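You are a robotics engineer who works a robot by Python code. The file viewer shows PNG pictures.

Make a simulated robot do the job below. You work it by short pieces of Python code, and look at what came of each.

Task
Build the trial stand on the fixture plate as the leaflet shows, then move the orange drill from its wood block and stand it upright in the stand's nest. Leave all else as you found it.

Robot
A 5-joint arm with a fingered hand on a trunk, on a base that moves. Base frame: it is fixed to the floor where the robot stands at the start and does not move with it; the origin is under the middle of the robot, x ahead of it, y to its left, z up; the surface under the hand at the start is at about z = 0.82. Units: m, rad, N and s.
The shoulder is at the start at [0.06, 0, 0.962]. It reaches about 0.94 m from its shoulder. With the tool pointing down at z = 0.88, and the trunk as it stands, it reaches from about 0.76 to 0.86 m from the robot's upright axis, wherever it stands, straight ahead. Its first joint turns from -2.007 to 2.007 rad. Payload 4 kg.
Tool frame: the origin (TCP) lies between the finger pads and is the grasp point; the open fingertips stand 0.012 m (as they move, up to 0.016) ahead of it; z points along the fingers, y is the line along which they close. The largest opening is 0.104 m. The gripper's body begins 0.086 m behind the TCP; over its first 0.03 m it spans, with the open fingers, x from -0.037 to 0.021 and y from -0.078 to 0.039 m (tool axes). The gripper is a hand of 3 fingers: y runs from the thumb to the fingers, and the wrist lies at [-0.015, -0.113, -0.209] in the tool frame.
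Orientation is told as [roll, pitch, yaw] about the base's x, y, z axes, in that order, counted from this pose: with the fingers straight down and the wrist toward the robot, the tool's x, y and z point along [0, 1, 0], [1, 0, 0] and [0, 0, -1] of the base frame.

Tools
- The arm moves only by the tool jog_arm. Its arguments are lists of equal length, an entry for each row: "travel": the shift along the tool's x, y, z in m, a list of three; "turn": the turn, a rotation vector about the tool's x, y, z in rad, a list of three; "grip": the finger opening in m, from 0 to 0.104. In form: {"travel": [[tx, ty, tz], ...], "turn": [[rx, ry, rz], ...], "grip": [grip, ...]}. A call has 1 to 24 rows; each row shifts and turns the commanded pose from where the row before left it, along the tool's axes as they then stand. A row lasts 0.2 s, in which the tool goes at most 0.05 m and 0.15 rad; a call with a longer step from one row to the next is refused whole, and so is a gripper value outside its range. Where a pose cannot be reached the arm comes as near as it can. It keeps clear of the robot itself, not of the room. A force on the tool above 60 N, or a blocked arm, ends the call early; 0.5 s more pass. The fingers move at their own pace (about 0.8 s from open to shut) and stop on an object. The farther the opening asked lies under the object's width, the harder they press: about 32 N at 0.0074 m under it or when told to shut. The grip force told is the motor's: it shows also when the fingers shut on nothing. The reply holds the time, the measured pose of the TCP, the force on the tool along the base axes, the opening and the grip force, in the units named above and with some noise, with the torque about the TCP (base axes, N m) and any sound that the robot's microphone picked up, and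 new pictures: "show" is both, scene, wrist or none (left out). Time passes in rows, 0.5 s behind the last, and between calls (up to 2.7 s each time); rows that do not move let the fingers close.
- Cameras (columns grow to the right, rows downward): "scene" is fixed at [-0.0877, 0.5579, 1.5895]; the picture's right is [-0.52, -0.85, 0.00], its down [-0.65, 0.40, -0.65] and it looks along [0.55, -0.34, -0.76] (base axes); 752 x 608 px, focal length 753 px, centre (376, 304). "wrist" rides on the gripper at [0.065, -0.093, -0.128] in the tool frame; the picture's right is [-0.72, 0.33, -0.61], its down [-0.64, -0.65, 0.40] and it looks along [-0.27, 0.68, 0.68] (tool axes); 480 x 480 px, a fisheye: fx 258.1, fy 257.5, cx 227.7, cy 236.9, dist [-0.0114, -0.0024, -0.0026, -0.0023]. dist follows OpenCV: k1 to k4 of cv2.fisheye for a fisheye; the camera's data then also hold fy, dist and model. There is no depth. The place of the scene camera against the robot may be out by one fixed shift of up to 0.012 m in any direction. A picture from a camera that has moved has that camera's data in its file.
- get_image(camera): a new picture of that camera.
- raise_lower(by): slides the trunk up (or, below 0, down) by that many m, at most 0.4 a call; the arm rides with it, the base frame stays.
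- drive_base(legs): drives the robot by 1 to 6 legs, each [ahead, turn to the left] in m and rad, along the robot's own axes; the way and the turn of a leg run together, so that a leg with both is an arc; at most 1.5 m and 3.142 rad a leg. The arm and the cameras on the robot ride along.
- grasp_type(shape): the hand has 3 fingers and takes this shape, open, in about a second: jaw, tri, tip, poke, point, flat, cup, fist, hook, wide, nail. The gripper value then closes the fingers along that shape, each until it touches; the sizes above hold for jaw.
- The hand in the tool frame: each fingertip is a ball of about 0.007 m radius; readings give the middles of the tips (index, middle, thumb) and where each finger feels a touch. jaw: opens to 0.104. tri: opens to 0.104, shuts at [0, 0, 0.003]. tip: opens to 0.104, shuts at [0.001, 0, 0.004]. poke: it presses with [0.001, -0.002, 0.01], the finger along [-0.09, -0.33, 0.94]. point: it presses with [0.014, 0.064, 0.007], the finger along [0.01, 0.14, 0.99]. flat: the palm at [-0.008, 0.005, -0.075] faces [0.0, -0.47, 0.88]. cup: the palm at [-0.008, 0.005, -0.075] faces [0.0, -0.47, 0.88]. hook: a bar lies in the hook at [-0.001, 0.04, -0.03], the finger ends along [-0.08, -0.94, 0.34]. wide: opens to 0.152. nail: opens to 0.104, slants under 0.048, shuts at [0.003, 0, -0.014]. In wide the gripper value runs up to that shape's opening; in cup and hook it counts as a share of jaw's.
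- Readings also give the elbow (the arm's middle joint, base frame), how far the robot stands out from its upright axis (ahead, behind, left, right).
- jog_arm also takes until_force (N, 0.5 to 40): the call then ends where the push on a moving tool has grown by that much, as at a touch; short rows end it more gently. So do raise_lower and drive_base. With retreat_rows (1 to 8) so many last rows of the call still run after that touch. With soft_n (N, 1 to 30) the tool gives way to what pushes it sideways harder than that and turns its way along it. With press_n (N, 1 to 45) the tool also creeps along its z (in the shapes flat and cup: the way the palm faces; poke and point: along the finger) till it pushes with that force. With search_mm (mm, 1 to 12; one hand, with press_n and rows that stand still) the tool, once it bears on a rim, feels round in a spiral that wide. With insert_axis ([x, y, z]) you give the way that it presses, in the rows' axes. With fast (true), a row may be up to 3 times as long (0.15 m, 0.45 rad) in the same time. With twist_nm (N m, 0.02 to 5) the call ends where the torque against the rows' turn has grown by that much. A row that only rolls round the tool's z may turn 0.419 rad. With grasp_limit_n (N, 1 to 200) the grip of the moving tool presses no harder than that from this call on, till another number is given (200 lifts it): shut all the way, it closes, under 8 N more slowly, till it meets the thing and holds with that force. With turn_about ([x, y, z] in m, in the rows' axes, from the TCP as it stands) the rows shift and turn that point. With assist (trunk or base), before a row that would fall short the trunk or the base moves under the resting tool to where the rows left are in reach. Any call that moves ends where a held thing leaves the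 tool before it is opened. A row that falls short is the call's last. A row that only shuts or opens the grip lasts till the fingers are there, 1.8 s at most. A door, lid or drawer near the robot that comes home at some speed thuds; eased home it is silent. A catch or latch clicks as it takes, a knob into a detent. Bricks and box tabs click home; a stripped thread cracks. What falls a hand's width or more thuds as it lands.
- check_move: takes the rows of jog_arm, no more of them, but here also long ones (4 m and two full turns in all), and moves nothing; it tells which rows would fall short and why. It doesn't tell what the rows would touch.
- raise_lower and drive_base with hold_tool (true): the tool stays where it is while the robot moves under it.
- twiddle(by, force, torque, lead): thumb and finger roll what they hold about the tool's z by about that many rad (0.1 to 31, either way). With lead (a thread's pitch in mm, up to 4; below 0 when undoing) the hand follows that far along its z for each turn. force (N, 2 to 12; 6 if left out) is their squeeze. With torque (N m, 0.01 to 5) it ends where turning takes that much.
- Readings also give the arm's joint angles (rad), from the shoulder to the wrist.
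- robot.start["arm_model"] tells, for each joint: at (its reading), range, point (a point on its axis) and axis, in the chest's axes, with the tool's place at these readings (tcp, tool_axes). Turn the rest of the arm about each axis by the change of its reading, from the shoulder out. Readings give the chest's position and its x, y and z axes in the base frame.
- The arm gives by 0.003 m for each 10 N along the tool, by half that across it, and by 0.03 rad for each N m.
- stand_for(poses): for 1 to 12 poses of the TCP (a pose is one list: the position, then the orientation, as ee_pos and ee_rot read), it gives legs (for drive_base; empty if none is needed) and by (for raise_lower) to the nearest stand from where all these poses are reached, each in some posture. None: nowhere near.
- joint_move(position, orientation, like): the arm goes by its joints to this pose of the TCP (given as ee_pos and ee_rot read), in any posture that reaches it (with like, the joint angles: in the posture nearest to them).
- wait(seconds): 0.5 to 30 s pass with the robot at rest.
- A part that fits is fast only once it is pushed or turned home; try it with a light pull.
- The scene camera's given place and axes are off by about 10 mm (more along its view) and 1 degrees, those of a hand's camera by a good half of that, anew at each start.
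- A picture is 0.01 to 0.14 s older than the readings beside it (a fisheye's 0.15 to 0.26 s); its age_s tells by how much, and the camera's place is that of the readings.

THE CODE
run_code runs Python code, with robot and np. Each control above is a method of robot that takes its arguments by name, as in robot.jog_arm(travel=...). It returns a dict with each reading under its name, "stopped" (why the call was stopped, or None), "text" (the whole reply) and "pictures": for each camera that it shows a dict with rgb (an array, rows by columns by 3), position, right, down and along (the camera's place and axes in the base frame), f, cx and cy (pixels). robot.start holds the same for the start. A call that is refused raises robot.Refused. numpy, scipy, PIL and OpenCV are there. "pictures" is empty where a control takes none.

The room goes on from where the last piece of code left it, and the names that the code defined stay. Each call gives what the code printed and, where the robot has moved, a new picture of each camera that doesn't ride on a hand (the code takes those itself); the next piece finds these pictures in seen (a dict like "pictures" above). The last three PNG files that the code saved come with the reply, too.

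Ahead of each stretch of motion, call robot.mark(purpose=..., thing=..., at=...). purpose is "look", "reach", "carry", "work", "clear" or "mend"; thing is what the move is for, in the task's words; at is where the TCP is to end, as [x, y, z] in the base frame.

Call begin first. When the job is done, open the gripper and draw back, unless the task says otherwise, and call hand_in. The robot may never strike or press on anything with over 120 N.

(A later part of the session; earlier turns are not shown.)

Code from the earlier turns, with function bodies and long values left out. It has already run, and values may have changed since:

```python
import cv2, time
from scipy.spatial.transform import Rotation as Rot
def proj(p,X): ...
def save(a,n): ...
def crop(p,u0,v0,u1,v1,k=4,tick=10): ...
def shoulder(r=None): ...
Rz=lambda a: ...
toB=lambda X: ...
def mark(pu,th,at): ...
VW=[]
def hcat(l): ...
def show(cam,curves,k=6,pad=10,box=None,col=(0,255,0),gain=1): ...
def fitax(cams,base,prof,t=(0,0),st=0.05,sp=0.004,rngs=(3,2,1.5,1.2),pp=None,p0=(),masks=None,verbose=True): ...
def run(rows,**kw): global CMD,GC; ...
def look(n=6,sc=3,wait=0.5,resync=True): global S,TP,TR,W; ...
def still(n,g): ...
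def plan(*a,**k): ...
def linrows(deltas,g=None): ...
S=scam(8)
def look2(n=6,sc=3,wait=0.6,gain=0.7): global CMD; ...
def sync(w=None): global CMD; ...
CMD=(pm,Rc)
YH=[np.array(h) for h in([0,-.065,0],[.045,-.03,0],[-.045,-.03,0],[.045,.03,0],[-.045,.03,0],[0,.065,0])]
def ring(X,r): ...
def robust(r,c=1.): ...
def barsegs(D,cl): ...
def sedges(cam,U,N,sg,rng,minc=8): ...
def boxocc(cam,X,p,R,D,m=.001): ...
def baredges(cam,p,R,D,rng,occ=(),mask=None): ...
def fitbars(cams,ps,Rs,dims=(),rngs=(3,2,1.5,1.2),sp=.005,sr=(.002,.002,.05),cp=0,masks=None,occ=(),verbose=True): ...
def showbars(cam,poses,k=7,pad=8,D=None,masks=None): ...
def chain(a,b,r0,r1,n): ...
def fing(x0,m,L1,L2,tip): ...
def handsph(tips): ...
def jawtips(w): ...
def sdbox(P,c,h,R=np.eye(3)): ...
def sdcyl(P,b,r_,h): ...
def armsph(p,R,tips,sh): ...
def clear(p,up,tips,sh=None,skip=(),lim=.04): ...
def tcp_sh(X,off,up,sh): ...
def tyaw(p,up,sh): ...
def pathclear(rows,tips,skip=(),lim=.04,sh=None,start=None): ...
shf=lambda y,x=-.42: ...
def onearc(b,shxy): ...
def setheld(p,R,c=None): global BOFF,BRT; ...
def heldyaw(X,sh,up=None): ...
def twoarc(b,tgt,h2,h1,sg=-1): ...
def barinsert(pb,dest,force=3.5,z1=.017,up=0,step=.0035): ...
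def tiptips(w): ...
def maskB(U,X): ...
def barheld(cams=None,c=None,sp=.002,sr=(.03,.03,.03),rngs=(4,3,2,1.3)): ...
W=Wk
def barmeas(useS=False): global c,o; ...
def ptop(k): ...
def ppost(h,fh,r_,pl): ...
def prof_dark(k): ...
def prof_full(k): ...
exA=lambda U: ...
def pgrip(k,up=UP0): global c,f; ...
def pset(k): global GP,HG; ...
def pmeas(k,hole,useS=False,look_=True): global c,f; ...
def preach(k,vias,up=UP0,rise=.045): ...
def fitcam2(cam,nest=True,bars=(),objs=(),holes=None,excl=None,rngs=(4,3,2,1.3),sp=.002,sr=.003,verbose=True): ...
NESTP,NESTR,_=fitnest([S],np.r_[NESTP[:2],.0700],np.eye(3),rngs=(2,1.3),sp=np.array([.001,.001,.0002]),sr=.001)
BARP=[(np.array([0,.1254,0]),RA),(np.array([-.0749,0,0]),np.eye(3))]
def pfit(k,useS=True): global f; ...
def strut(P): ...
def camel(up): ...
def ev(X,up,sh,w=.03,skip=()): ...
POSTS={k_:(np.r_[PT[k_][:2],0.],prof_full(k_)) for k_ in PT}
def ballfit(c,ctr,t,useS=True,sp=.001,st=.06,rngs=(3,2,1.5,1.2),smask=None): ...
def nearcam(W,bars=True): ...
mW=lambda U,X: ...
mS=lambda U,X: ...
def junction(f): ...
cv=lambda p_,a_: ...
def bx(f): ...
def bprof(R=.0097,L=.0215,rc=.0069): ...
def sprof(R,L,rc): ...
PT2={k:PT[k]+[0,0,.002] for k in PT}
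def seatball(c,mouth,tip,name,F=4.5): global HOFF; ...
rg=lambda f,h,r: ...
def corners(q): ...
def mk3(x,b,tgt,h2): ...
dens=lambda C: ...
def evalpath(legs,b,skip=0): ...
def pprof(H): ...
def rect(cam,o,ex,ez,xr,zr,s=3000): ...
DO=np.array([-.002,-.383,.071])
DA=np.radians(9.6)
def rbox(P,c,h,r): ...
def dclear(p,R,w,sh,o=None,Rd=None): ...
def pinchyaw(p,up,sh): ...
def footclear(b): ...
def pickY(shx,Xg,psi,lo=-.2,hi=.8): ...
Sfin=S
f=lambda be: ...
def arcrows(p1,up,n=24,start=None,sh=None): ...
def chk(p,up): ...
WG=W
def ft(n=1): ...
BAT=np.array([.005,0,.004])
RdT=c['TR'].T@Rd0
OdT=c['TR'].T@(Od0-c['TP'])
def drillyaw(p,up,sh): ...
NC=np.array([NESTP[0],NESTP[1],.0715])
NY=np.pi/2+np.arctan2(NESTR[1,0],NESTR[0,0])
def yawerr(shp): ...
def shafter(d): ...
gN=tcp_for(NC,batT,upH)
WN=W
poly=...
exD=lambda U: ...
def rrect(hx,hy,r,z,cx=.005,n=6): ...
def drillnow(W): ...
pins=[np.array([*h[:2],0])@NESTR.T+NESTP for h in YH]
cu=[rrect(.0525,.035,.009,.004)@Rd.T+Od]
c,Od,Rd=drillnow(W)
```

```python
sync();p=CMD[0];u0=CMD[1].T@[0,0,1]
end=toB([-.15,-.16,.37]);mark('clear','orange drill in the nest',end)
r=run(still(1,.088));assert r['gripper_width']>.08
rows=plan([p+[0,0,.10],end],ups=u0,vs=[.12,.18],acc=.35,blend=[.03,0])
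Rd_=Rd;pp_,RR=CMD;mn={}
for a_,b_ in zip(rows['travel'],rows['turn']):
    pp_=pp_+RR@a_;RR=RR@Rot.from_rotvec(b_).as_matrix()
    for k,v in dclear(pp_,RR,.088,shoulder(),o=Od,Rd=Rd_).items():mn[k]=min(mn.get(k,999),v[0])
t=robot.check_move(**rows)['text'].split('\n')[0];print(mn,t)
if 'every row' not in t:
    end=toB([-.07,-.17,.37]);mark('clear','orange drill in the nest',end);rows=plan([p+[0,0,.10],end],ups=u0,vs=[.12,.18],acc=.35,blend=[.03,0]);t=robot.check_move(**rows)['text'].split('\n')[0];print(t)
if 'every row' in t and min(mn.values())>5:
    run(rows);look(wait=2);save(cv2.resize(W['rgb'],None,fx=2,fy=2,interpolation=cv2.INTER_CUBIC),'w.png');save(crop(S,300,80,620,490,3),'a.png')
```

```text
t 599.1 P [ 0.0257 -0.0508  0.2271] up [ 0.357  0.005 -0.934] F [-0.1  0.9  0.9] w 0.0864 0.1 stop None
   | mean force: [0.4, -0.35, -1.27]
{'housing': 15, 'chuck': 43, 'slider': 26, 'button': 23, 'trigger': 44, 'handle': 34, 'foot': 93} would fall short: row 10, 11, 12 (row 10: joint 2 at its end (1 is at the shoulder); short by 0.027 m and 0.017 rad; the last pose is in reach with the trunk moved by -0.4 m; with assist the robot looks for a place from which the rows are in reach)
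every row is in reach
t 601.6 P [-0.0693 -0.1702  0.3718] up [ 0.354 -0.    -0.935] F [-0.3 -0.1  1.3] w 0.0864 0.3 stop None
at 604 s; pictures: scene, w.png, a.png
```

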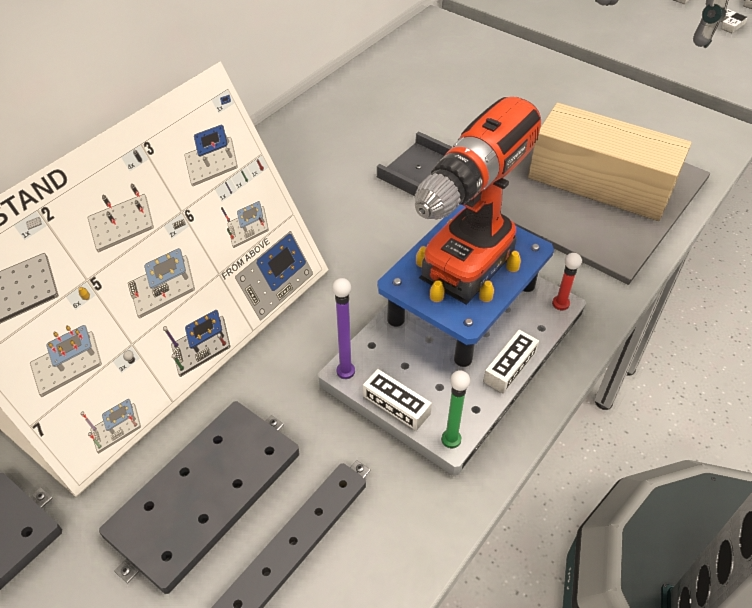

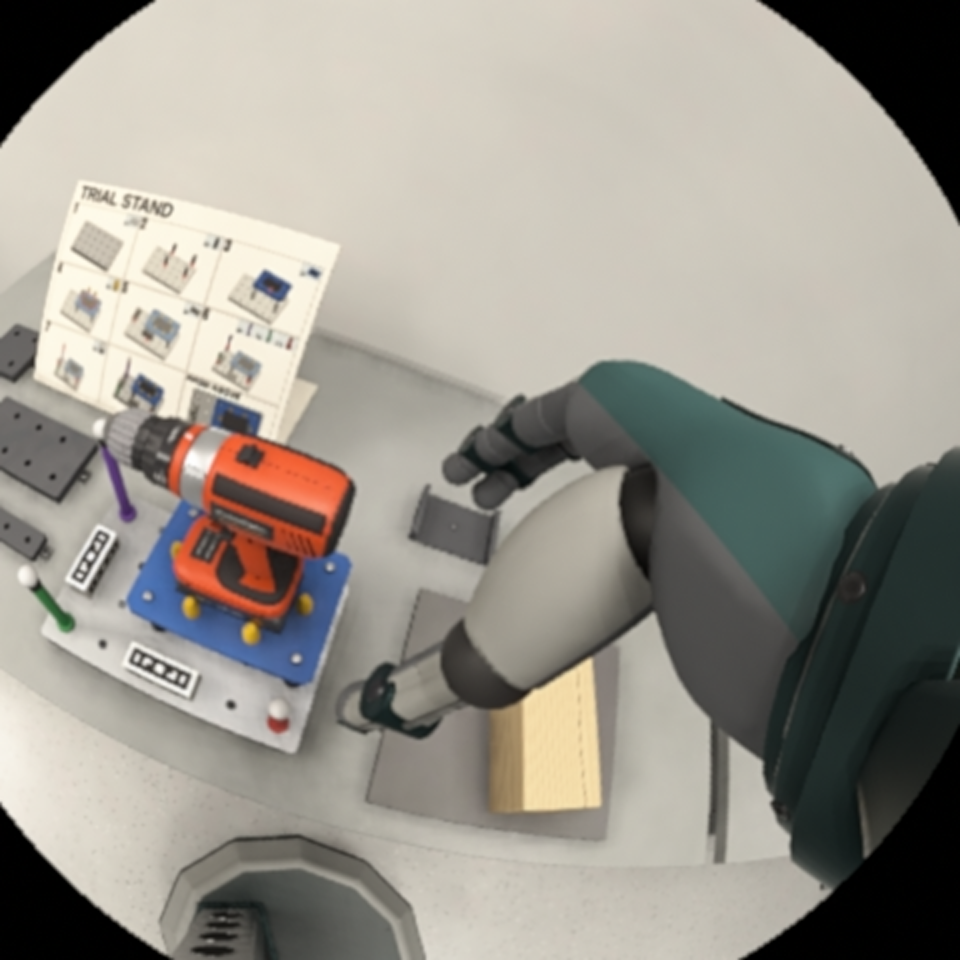

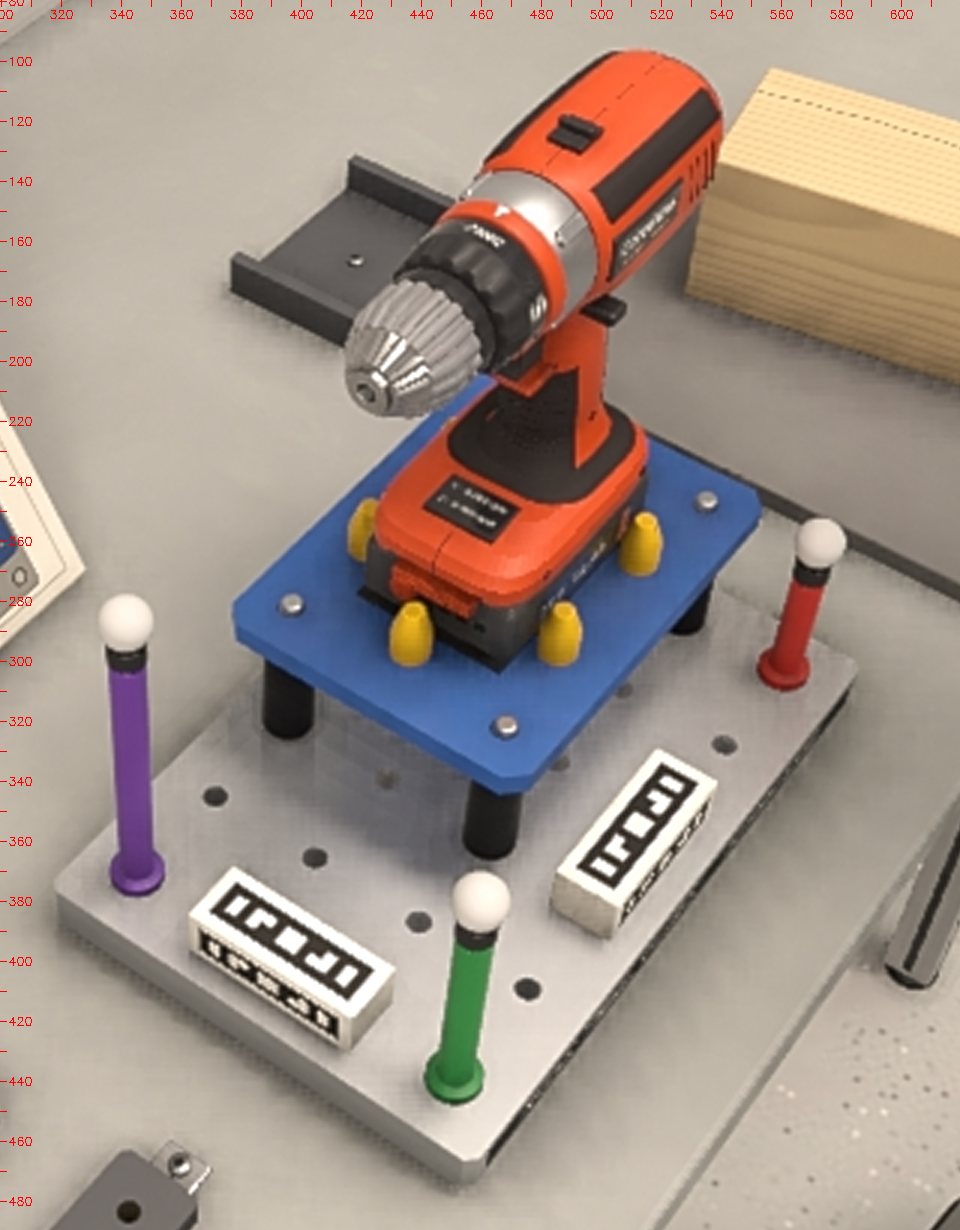

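```python
s0=robot.start['pictures']['scene']['rgb']
save(np.hstack([s0,S['rgb']]),'a.png')
e1=np.array([0,-1.,0]);e2=np.array([.142,0,.263]);e2/=np.linalg.norm(e2)
def rect0(cam,o,ex,ez,xr,zr,s):
    xs=np.arange(xr[0],xr[1],1/s);zs_=np.arange(zr[1],zr[0],-1/s);X=o+xs[None,:,None]*ex+zs_[:,None,None]*ez
    U=proj(cam,X.reshape(-1,3)).reshape(len(zs_),len(xs),2).astype(np.float32);return cv2.remap(cam['rgb'],U[...,0],U[...,1],cv2.INTER_CUBIC)
o_=np.array([.21,0,-.021])
A=rect0(VW[133],o_,e1,e2,(-.29,.0),(0,.10),6000);B=rect0(S,o_,e1,e2,(-.29,.0),(0,.10),6000)
save(np.vstack([A,B]),'b.png')
save(rect0(Sfin,np.array([0,0,.0]),e1,np.array([1.,0,0]),(-.18,.18),(-.13,.2),2500),'c.png')
for k in POSTS:
    f=fitax([S,WN],POSTS[k][0],pprof(PT2[k][2])[:5],sp=.0005,st=.02,verbose=False,masks=[None,lambda U,X:exD(U)&(X[:,2]<PT2[k][2]-.004)]) if k!='red' else fitax([S],POSTS[k][0],pprof(PT2[k][2])[:5],sp=.0005,st=.02,verbose=False)
    print(k,f['base'],np.degrees(f['t']).round(1))
```

```text
purple [0.0756 0.1244 0.0002] [-0.1  0.1]
green [-0.0741  0.1239 -0.0016] [ 0.6 -1.5]
red [-0.0747 -0.125   0.0001] [ 0.2 -0.2]
at 604 s; pictures: a.png, b.png, c.png
```

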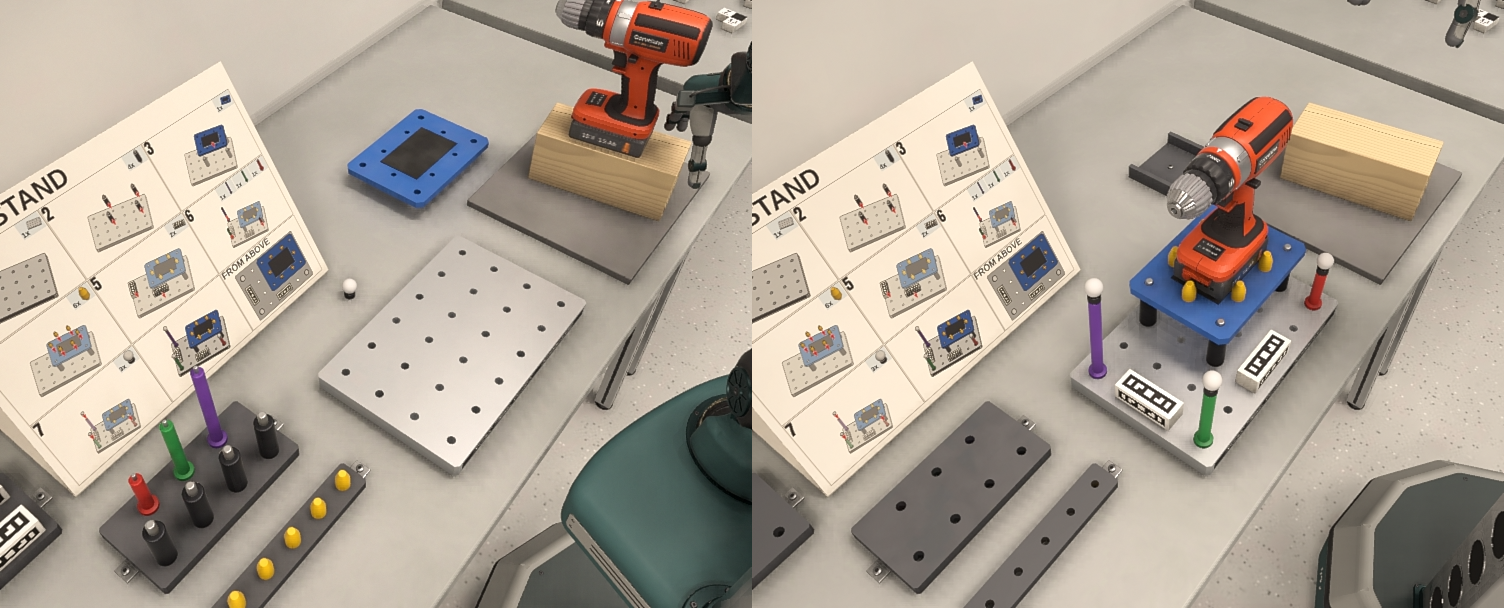

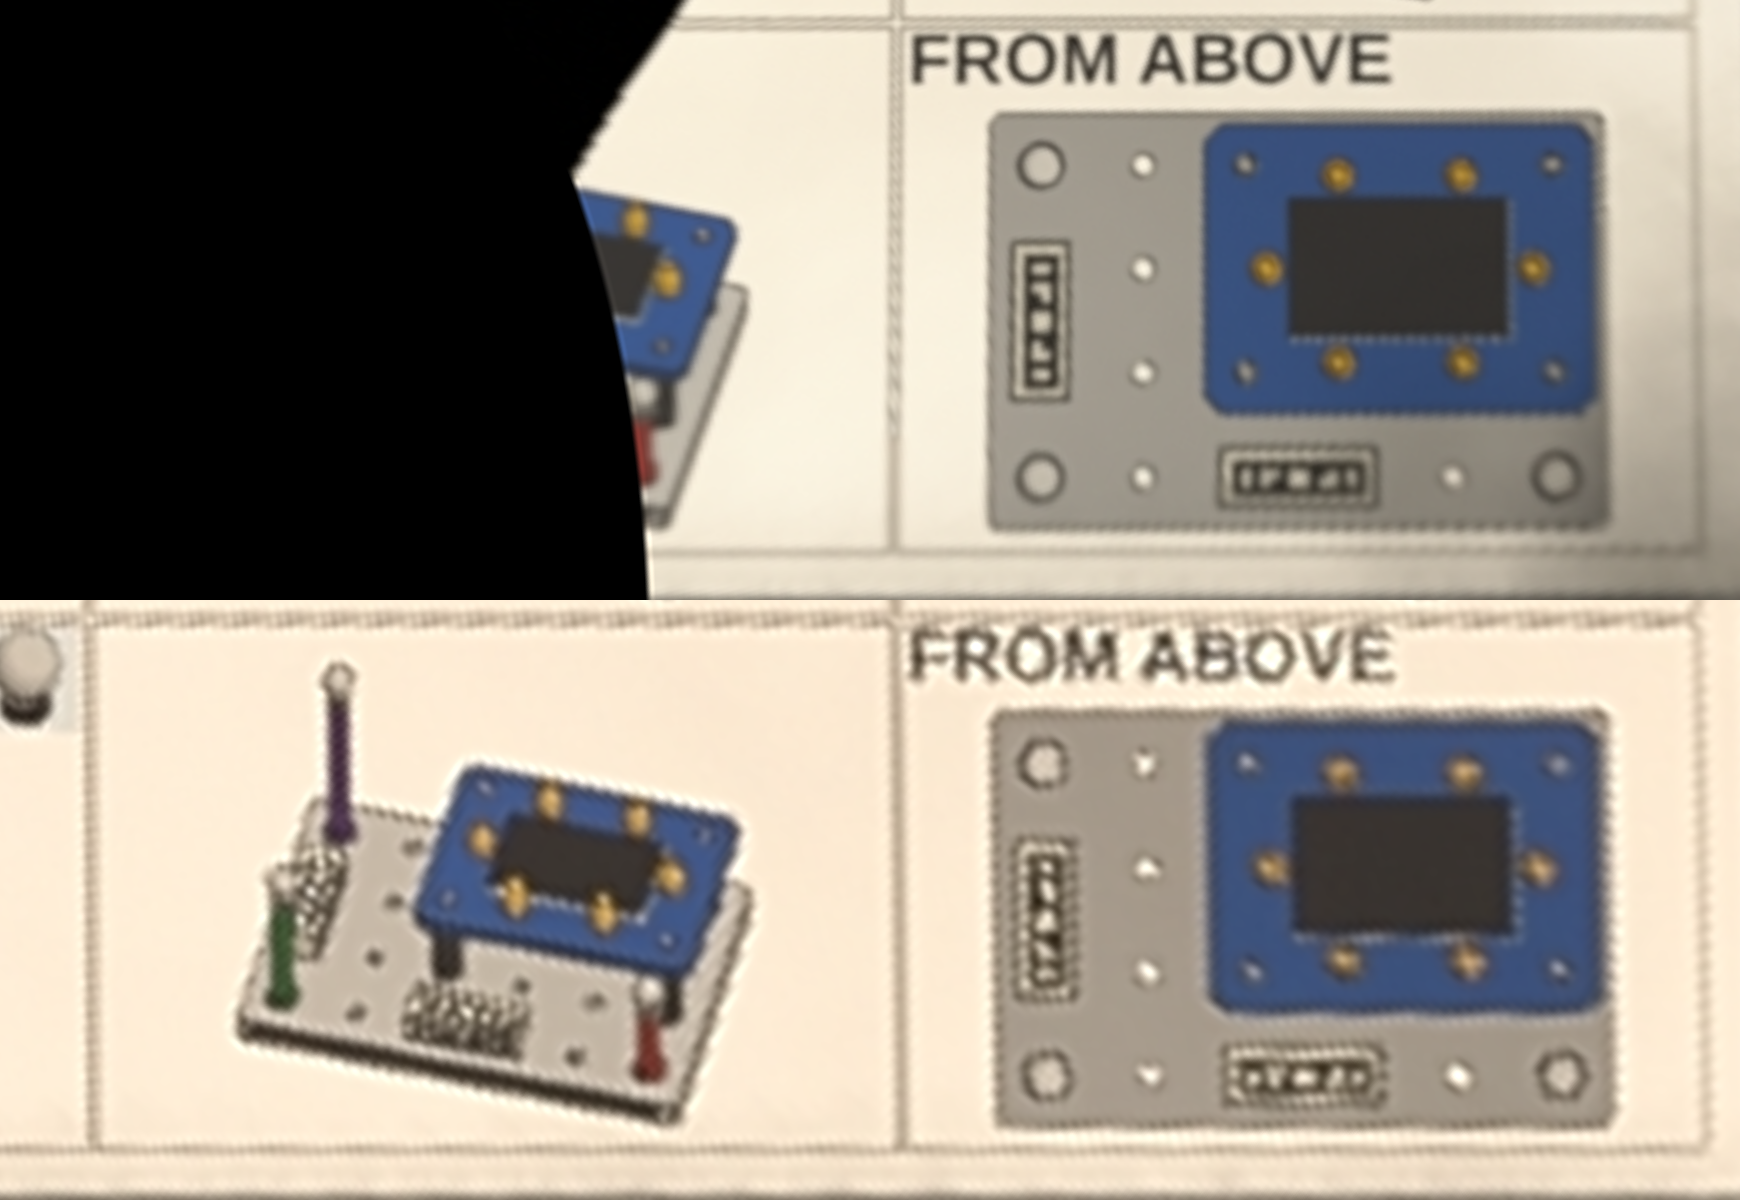

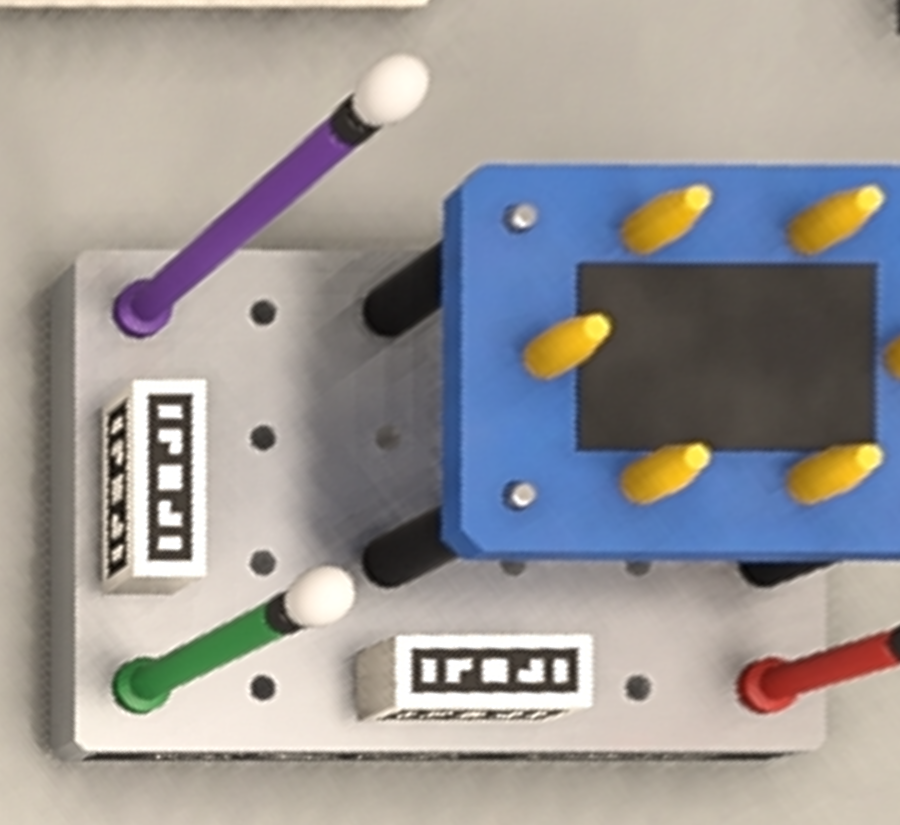

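Request:
hand_in()

```text
Handed in.
```

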